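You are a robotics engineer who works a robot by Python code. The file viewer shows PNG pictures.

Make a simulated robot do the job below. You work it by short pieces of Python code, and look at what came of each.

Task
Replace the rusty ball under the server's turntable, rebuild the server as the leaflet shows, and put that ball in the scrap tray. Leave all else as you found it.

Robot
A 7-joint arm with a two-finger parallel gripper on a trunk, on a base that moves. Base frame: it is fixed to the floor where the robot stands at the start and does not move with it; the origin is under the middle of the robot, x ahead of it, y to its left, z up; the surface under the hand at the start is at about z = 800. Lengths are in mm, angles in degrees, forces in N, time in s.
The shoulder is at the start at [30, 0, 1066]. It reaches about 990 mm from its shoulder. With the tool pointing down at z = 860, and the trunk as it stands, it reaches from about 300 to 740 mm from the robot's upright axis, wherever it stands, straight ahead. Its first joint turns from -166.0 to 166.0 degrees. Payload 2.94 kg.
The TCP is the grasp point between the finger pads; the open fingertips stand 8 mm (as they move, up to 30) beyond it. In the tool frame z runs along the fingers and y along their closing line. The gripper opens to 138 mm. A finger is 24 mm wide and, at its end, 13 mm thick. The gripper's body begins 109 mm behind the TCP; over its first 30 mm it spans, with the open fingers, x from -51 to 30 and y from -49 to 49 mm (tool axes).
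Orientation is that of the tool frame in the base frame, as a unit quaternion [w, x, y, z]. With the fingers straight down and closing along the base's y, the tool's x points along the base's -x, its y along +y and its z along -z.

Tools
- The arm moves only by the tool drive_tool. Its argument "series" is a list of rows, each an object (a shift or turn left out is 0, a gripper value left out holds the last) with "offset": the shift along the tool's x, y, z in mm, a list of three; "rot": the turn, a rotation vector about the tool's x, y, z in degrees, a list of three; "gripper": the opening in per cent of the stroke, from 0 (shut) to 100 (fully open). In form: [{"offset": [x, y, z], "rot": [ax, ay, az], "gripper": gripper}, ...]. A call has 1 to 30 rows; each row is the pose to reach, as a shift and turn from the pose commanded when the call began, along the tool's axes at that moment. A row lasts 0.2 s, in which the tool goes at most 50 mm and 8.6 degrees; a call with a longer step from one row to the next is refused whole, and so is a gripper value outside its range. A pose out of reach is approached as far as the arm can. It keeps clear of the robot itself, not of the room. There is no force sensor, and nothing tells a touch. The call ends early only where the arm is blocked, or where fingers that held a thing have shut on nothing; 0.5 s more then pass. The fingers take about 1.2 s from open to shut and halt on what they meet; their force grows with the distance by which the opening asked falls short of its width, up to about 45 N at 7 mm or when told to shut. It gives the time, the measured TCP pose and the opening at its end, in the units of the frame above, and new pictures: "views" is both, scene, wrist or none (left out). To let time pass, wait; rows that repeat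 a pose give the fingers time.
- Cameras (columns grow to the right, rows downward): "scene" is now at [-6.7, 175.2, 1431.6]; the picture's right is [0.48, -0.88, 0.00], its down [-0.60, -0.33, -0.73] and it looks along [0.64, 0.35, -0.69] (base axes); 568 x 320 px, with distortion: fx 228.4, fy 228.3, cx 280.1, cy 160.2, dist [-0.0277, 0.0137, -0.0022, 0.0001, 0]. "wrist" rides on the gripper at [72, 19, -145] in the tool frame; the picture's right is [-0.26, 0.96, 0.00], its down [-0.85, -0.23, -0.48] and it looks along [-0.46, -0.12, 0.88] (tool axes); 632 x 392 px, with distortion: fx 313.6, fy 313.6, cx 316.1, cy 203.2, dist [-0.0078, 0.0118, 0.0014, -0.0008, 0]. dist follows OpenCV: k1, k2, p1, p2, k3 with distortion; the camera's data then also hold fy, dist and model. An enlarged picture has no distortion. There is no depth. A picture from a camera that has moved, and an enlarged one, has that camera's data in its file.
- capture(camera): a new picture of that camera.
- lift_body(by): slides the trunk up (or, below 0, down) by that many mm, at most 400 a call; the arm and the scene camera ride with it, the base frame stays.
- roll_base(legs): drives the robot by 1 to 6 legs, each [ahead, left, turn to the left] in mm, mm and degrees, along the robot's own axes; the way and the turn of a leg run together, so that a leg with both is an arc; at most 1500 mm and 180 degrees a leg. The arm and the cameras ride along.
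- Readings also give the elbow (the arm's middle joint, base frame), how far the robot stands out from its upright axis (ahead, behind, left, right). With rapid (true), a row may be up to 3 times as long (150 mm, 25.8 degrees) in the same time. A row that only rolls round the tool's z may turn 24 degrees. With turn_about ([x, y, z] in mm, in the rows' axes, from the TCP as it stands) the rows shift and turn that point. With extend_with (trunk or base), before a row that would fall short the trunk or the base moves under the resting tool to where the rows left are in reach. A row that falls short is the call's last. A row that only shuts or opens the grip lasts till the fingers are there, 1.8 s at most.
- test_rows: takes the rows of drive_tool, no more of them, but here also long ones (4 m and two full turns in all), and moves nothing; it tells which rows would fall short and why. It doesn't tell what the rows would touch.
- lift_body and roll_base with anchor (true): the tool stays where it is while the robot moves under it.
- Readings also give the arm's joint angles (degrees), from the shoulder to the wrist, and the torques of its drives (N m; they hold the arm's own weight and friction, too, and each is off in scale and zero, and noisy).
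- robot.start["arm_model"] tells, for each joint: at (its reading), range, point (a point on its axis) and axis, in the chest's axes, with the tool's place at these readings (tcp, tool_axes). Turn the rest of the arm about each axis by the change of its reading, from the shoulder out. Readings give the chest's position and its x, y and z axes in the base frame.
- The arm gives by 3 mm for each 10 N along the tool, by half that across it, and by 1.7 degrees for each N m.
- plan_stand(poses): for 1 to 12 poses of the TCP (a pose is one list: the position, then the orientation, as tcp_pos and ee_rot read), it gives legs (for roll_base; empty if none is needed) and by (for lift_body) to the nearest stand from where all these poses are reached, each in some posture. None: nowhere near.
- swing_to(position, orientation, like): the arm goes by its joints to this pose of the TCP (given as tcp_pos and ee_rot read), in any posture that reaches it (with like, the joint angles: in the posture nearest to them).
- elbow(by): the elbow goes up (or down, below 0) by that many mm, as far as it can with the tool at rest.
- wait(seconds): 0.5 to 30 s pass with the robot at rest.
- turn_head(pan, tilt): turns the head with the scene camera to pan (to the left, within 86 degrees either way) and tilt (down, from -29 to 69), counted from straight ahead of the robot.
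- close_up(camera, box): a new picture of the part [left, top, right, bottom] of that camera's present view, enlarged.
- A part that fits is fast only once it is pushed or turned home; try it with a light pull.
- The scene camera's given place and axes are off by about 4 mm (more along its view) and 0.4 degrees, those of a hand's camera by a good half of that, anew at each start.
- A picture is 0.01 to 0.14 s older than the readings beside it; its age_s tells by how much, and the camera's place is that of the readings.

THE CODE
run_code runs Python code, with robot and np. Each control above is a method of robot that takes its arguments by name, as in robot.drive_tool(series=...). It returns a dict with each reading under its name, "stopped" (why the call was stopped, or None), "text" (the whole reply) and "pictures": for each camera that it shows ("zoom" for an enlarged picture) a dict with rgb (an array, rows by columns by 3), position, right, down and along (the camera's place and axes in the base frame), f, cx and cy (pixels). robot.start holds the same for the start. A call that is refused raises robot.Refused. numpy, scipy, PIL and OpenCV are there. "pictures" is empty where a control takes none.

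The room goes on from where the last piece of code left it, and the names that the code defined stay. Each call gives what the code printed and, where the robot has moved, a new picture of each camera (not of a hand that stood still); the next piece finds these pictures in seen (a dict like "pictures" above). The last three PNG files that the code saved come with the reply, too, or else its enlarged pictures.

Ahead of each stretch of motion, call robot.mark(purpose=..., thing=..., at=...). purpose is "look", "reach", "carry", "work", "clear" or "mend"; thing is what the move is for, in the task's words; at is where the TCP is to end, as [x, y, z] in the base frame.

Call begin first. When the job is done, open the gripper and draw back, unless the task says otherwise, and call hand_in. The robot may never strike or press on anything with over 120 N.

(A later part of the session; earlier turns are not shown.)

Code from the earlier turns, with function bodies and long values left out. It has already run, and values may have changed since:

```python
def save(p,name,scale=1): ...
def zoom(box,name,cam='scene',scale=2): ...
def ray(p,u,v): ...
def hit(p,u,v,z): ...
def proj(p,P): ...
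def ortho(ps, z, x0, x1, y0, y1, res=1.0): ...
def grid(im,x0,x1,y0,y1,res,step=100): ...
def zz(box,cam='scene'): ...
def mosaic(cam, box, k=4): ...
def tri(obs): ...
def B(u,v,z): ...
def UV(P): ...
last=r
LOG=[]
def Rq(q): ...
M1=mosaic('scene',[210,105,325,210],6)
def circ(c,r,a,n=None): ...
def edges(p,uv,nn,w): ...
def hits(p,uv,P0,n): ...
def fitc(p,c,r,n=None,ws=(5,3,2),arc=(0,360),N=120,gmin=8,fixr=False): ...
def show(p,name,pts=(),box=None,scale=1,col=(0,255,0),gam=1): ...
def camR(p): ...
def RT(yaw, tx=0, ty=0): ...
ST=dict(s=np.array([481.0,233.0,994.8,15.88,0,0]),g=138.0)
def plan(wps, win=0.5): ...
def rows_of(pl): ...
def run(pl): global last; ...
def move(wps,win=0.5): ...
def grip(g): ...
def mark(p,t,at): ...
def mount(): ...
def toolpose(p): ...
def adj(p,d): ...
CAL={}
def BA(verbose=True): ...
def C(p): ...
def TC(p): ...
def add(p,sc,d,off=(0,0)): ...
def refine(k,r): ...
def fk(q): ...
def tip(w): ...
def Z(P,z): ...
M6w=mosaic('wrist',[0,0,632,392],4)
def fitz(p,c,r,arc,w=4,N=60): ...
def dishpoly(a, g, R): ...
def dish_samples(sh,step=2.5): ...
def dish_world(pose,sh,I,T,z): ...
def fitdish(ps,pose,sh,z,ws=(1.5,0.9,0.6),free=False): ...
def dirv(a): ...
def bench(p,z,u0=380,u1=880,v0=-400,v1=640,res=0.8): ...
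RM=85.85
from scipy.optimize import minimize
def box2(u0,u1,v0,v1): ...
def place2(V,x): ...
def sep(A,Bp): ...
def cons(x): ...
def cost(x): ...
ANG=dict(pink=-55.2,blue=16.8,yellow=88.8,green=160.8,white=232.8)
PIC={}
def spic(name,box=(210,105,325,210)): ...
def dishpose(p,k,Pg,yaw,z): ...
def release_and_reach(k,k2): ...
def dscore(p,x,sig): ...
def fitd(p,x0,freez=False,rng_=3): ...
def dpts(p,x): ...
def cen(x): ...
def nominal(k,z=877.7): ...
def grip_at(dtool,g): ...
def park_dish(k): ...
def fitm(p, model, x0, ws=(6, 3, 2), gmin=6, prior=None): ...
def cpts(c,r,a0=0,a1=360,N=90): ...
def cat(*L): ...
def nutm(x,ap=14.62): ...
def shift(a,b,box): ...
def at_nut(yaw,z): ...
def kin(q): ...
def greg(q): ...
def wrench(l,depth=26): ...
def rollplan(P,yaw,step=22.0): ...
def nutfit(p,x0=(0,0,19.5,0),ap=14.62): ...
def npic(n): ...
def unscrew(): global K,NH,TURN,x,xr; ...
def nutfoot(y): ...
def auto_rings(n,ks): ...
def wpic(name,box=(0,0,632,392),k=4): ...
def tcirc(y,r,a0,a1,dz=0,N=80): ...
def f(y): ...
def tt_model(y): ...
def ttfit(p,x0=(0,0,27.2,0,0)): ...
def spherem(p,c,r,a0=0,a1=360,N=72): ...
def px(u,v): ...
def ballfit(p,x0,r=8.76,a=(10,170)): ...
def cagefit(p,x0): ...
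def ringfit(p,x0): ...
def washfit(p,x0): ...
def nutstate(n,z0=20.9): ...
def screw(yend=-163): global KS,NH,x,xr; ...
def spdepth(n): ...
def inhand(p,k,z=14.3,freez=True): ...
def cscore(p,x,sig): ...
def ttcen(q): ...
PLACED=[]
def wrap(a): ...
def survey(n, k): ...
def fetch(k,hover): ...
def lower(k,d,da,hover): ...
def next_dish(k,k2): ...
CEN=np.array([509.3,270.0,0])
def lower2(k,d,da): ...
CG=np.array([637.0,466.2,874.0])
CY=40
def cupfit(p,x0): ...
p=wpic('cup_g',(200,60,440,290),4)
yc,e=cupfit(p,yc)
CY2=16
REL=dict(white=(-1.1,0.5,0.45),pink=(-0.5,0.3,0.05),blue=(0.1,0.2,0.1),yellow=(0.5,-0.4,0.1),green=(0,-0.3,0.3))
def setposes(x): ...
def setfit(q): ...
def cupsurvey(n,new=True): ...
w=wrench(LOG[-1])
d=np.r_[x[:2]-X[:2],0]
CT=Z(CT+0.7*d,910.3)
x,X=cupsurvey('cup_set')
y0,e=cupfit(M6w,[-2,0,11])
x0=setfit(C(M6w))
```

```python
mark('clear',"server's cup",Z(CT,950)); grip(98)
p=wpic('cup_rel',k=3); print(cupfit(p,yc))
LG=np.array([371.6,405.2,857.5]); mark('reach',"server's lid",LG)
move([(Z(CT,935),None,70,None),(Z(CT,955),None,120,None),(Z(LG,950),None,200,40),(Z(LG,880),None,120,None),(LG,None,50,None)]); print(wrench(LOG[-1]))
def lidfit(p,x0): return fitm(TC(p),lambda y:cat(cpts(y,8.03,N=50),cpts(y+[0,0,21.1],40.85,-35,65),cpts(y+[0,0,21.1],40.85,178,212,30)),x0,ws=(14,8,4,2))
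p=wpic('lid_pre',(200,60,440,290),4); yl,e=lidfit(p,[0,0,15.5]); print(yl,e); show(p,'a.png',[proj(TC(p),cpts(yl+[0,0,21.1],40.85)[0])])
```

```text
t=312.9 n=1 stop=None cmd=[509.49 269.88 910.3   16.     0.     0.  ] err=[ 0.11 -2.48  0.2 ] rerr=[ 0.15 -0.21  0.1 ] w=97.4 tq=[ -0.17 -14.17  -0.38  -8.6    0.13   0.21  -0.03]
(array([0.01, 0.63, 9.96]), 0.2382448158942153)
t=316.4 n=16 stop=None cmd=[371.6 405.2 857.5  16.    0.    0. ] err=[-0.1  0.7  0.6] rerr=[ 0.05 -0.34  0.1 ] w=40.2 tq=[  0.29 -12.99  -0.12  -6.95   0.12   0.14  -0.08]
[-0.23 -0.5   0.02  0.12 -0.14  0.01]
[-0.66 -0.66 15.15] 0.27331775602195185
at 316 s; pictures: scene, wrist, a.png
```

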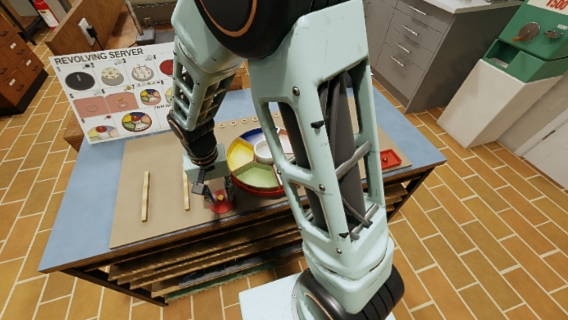

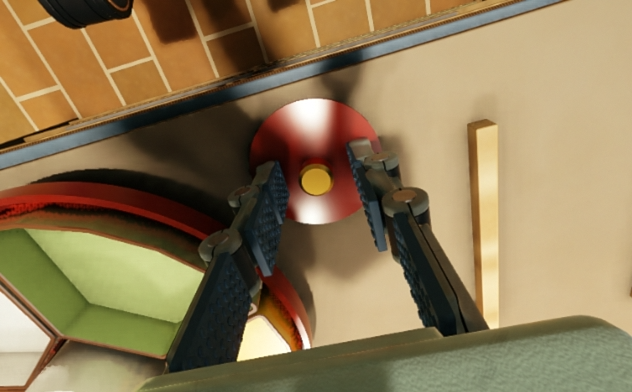

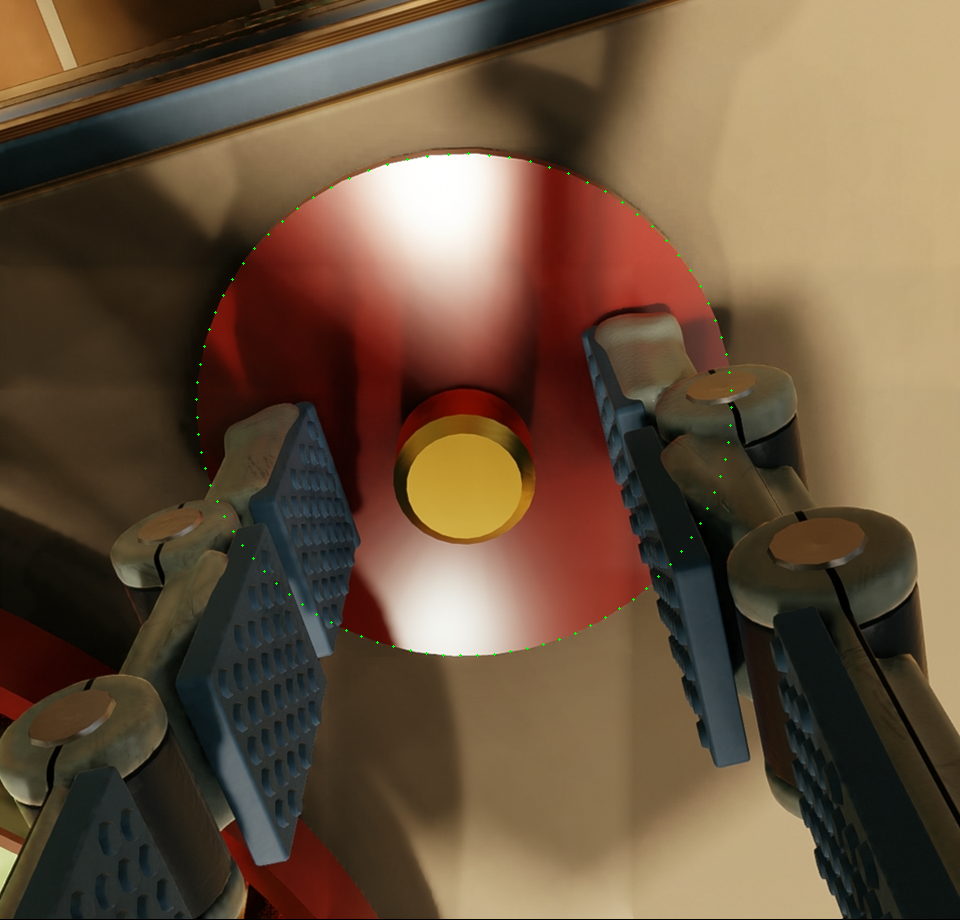

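```python
grip(14); assert 17<last['grip_width']<23
p=wpic('lid_g',(200,60,440,290),4); yl,e=lidfit(p,yl); print(yl,e)
Pt,Rt=toolpose(PIC['cup_rel']); CUPW=Pt+Rt.apply(cupfit(PIC['cup_rel'],yc)[0]); print(CUPW)
LT=np.array([509.2,269.4,941.0])-RT(16).apply([yl[0],yl[1],0]); mark('carry',"server's lid",LT)
move([(Z(LG,880),None,60,None),(Z(LG,975),None,140,None),(Z(LT,975),None,200,None),(Z(LT,953),None,40,None)])
def register(pa,pb,z=876.7):
    # shift that takes picture b's world estimate onto picture a's, from the dish rims
    res=0.2; box=(CEN[0]-135,CEN[0]+135,CEN[1]-135,CEN[1]+135); A=dict(rgb=ortho([C(pa)],z,*box,res)); Bm=dict(rgb=ortho([C(pb)],z,*box,res)); out=[]
    for k in ('wo','yo','gi','gi2','bo'):
        X=CAL['pts'][k]; r_=int((box[1]-X[0])/res); c_=int((box[3]-X[1])/res); s=shift(A,Bm,(c_-24,r_-24,c_+24,r_+24)); out.append([s[1]*res,s[0]*res])
    print(np.array(out).T); return np.median(out,0)
def lidsurvey(n):
    p=wpic(n,k=3); Pt,Rt=toolpose(p); y,e=lidfit(p,yl); X=Pt+Rt.apply(y+[0,0,27]); X[:2]+=register(PIC['cup_rel'],p); show(p,'a.png',box=(300,0,1700,1100),scale=0.9); print('lid',y,X,'to go',CUPW-X); return CUPW-X
d=lidsurvey('lid_hov')
```

```text
t=317.6 n=1 stop=None cmd=[371.6 405.2 857.5  16.    0.    0. ] err=[-0.6  0.6  0.3] rerr=[ 0.05 -0.34  0.1 ] w=20.0 tq=[  0.02 -12.66  -0.21  -7.98   0.14   0.28  -0.06]
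[-0.63 -0.01 14.99] 0.2526213266908456
[510.21 270.05 900.44]
t=321.3 n=16 stop=None cmd=[508.59 269.24 953.    16.     0.     0.  ] err=[-0.89 -0.74 -1.7 ] rerr=[-0.02  0.11  0.1 ] w=20.0 tq=[  0.18 -13.14  -0.4   -9.9    0.13   0.38  -0.08]
[[ 0.95  0.56  0.61  0.84  3.16]
 [ 0.98  0.33  0.51  0.54 -6.25]]
lid [ 0.04  0.1  13.91] [508.91 269.21 911.86] to go [  1.3    0.84 -11.42]
at 321 s; pictures: scene, wrist, a.png
```

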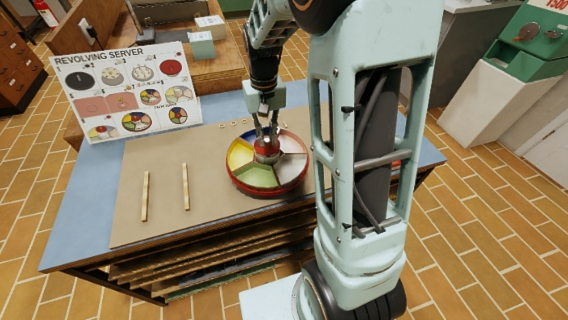

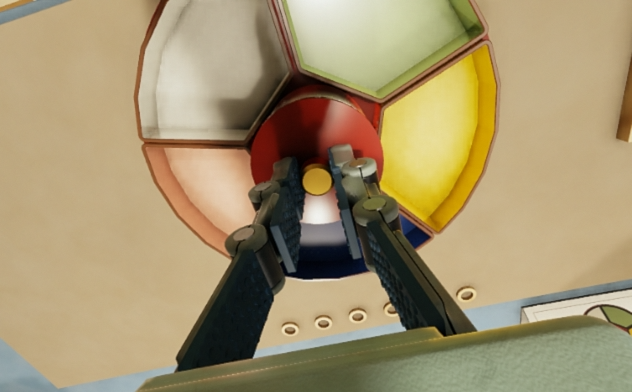

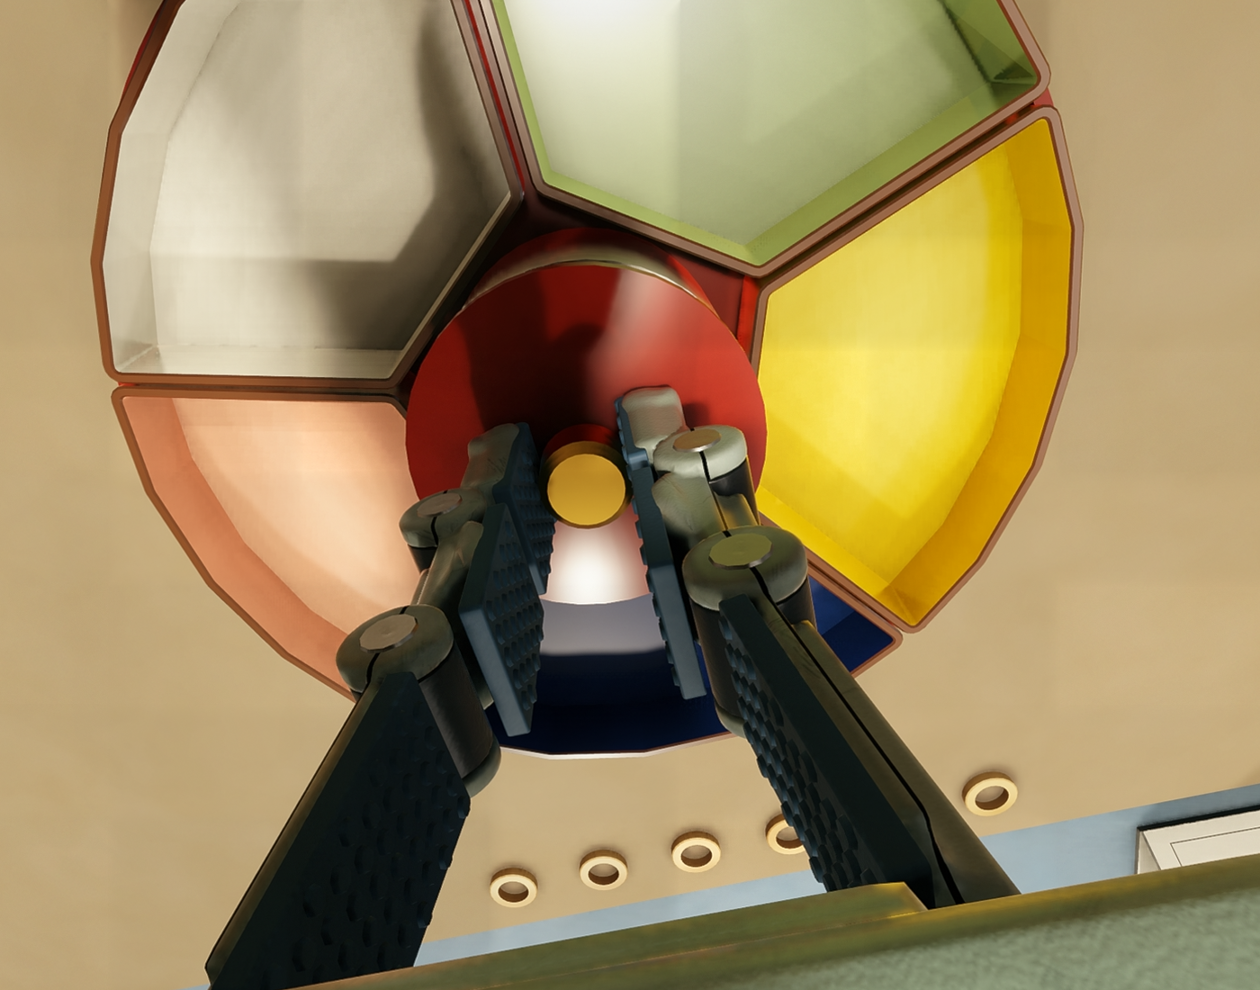

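```python
print(ST)
P=np.array([508.59+0.85,269.24+0.65,941.0])
mark('carry',"server's lid",P)
move([(Z(P,951.0),None,8,None),(P,None,14,None)],0.4)
print(last['tcp_pos'], last.get('stopped'))
print(np.round(wrench(LOG[-2]),2) if not isinstance(wrench(LOG[-2]),tuple) else [np.round(x,2) for x in wrench(LOG[-2])])
print(np.round(wrench(LOG[-1]),2) if not isinstance(wrench(LOG[-1]),tuple) else [np.round(x,2) for x in wrench(LOG[-1])])
d=lidsurvey('lid_set')
print(d)
```

```text
{'s': array([508.59, 269.24, 953.  ,  16.  ,   0.  ,   0.  ]), 'g': 14}
t=323.1 n=7 stop=None cmd=[509.44 269.89 941.    16.     0.     0.  ] err=[-0.04  0.61  0.2 ] rerr=[0.  0.  0.1] w=20.0 tq=[  0.52 -11.77  -0.06  -8.76   0.3    0.47  -0.13]
[509.4, 270.5, 941.2] None
[ 0.24  0.01  0.84 -0.07  0.17  0.  ]
[ 0.09  0.07 -2.38  0.11  0.27  0.04]
[[ 1.66  1.08  1.23  1.3   6.81]
 [-1.09 -0.66 -0.7  -0.84 -1.16]]
lid [-0.29 -0.05 14.4 ] [509.92 270.49 899.  ] to go [ 0.29 -0.44  1.44]
[ 0.29 -0.44  1.44]
at 323 s; pictures: scene, wrist, a.png
```

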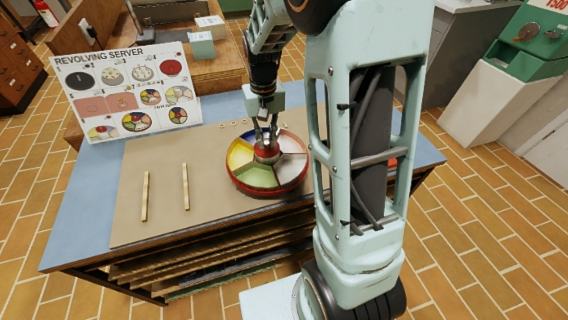

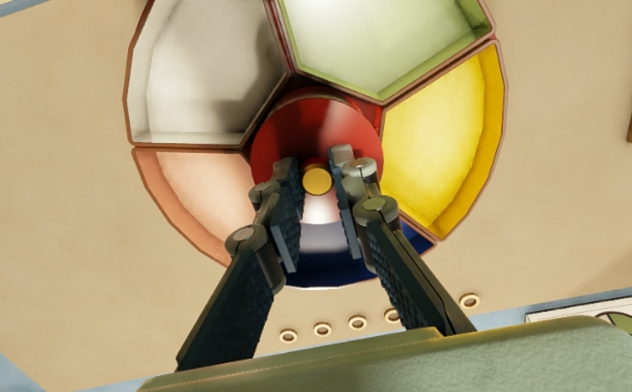

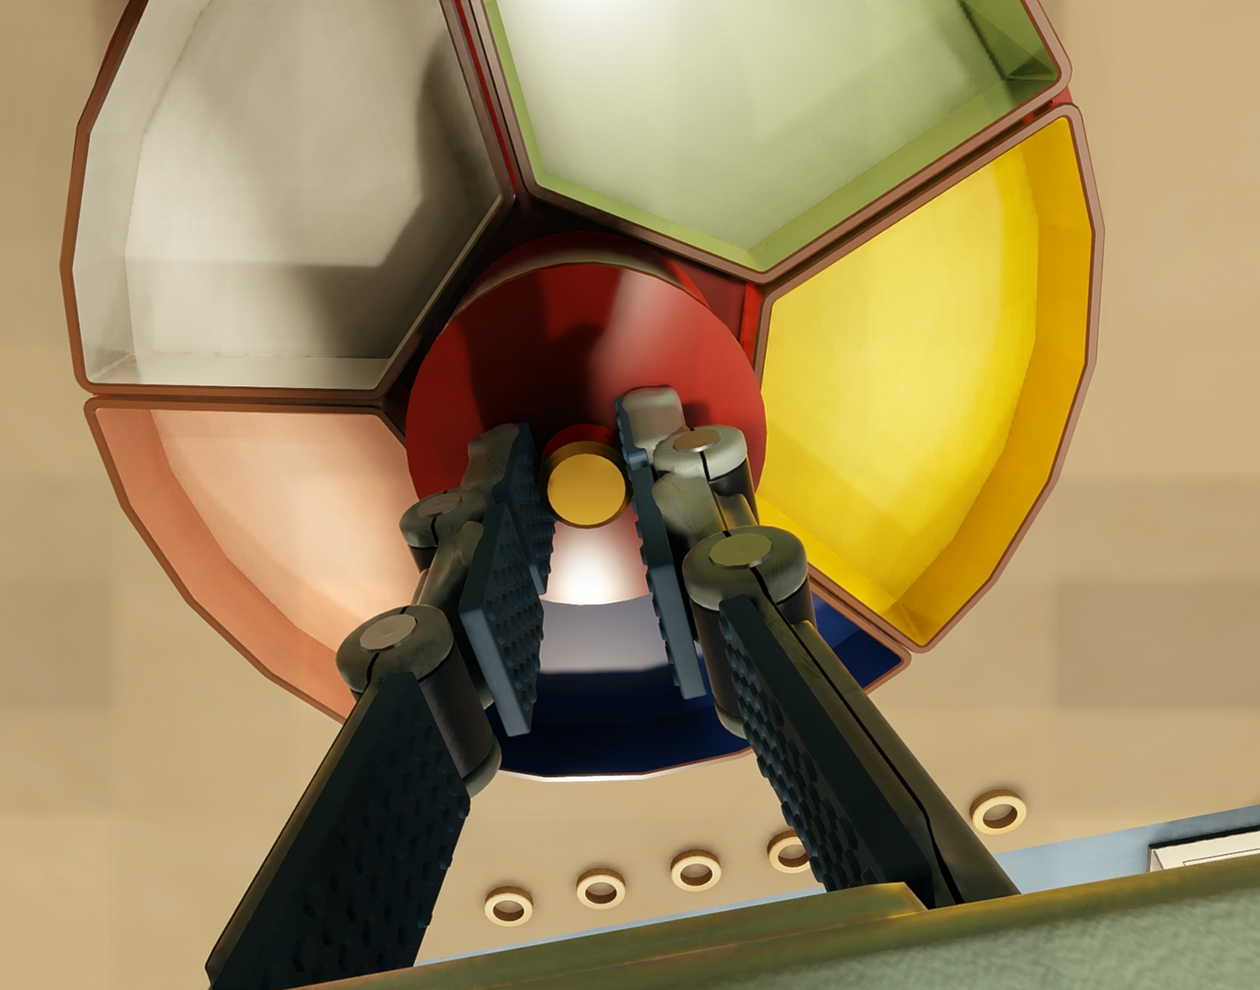

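```python
Q=np.array([P[0]-45,P[1]-13,1050.0])
mark('clear',"server's lid",Q)
grip(46)
move([(Z(P,990),None,90,70),(Q,None,110,138)],0.5)
print(last['tcp_pos'], last.get('stopped'))
pw=wpic('final_w'); ps=spic('final_s')
show(pw,'a.png',scale=0.5)
show(ps,'b.png',scale=1)
```

```text
t=323.8 n=1 stop=None cmd=[509.44 269.89 941.    16.     0.     0.  ] err=[-1.14  0.71 -0.6 ] rerr=[0.  0.  0.1] w=45.9 tq=[  0.19 -13.53  -0.44  -9.44   0.18   0.31  -0.08]
t=326.1 n=9 stop=None cmd=[ 464.44  256.89 1050.     16.      0.      0.  ] err=[-0.14 -2.09  0.6 ] rerr=[ 0.26 -0.2   0.21] w=138.1 tq=[ -0.02 -10.39  -0.14 -10.12   0.17   0.36  -0.02]
[464.3, 254.8, 1050.6] None
at 326 s; pictures: scene, wrist, a.png, b.png
```

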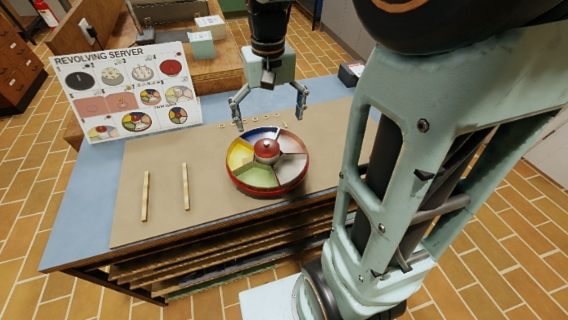

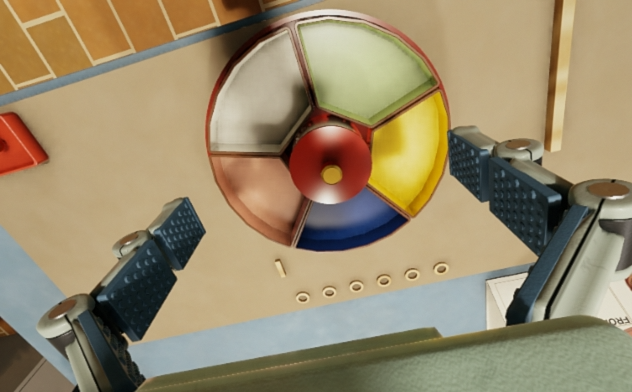

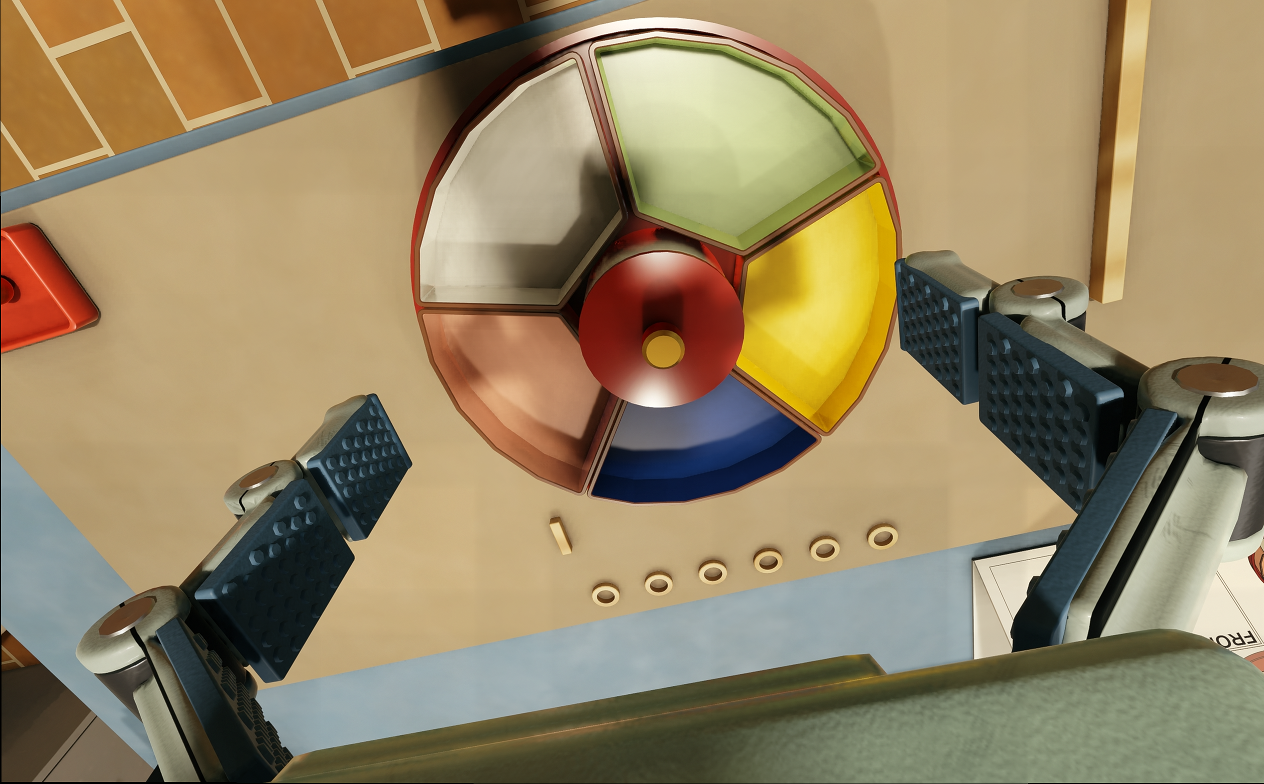

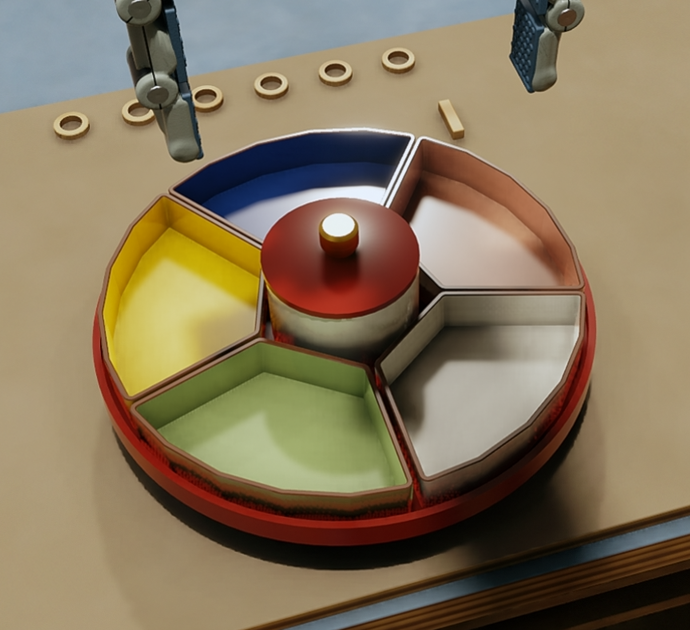

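```python
from PIL import Image
z=robot.close_up(camera='scene',box=[40,35,215,150])['pictures']['zoom']
Image.fromarray(np.asarray(z['rgb']).astype('uint8')).resize((1300,int(1300*z['rgb'].shape[0]/z['rgb'].shape[1])),Image.LANCZOS).save('a.png')
show(M1,'b.png',scale=1)
z2=robot.close_up(camera='wrist',box=[0,100,120,190])['pictures']['zoom']
Image.fromarray(np.asarray(z2['rgb']).astype('uint8')).save('c.png')
```

```text
at 326 s; pictures: a.png, b.png, c.png
```

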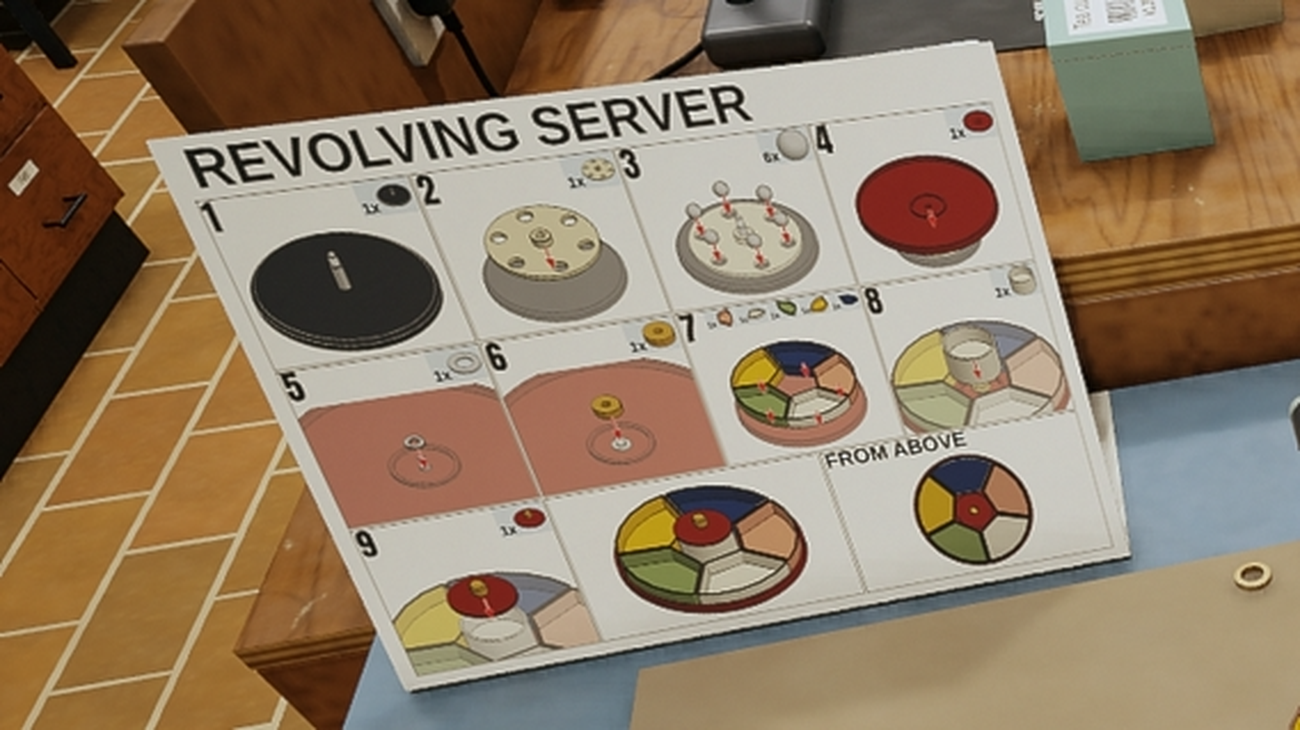

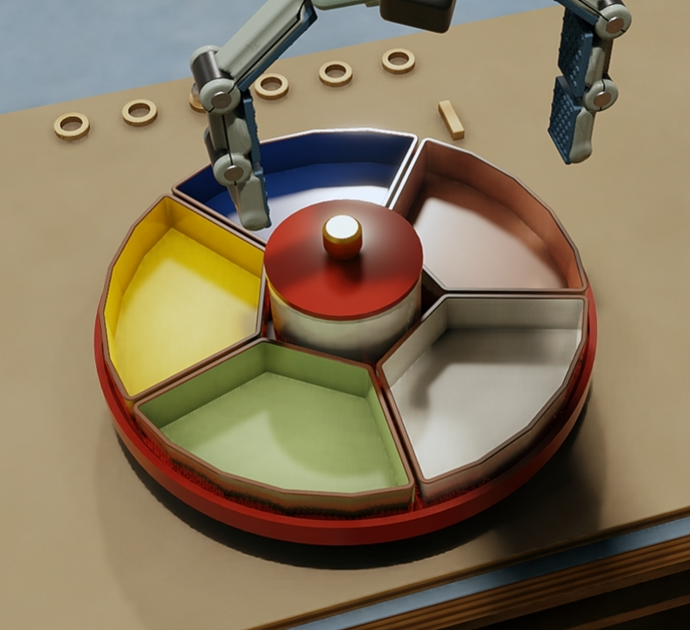

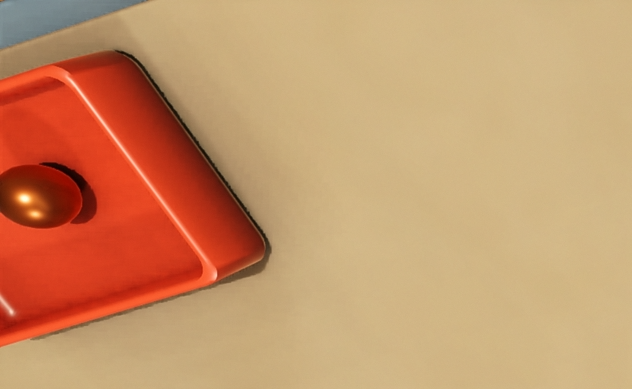

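Request:
hand_in()

```text
Handed in.
```

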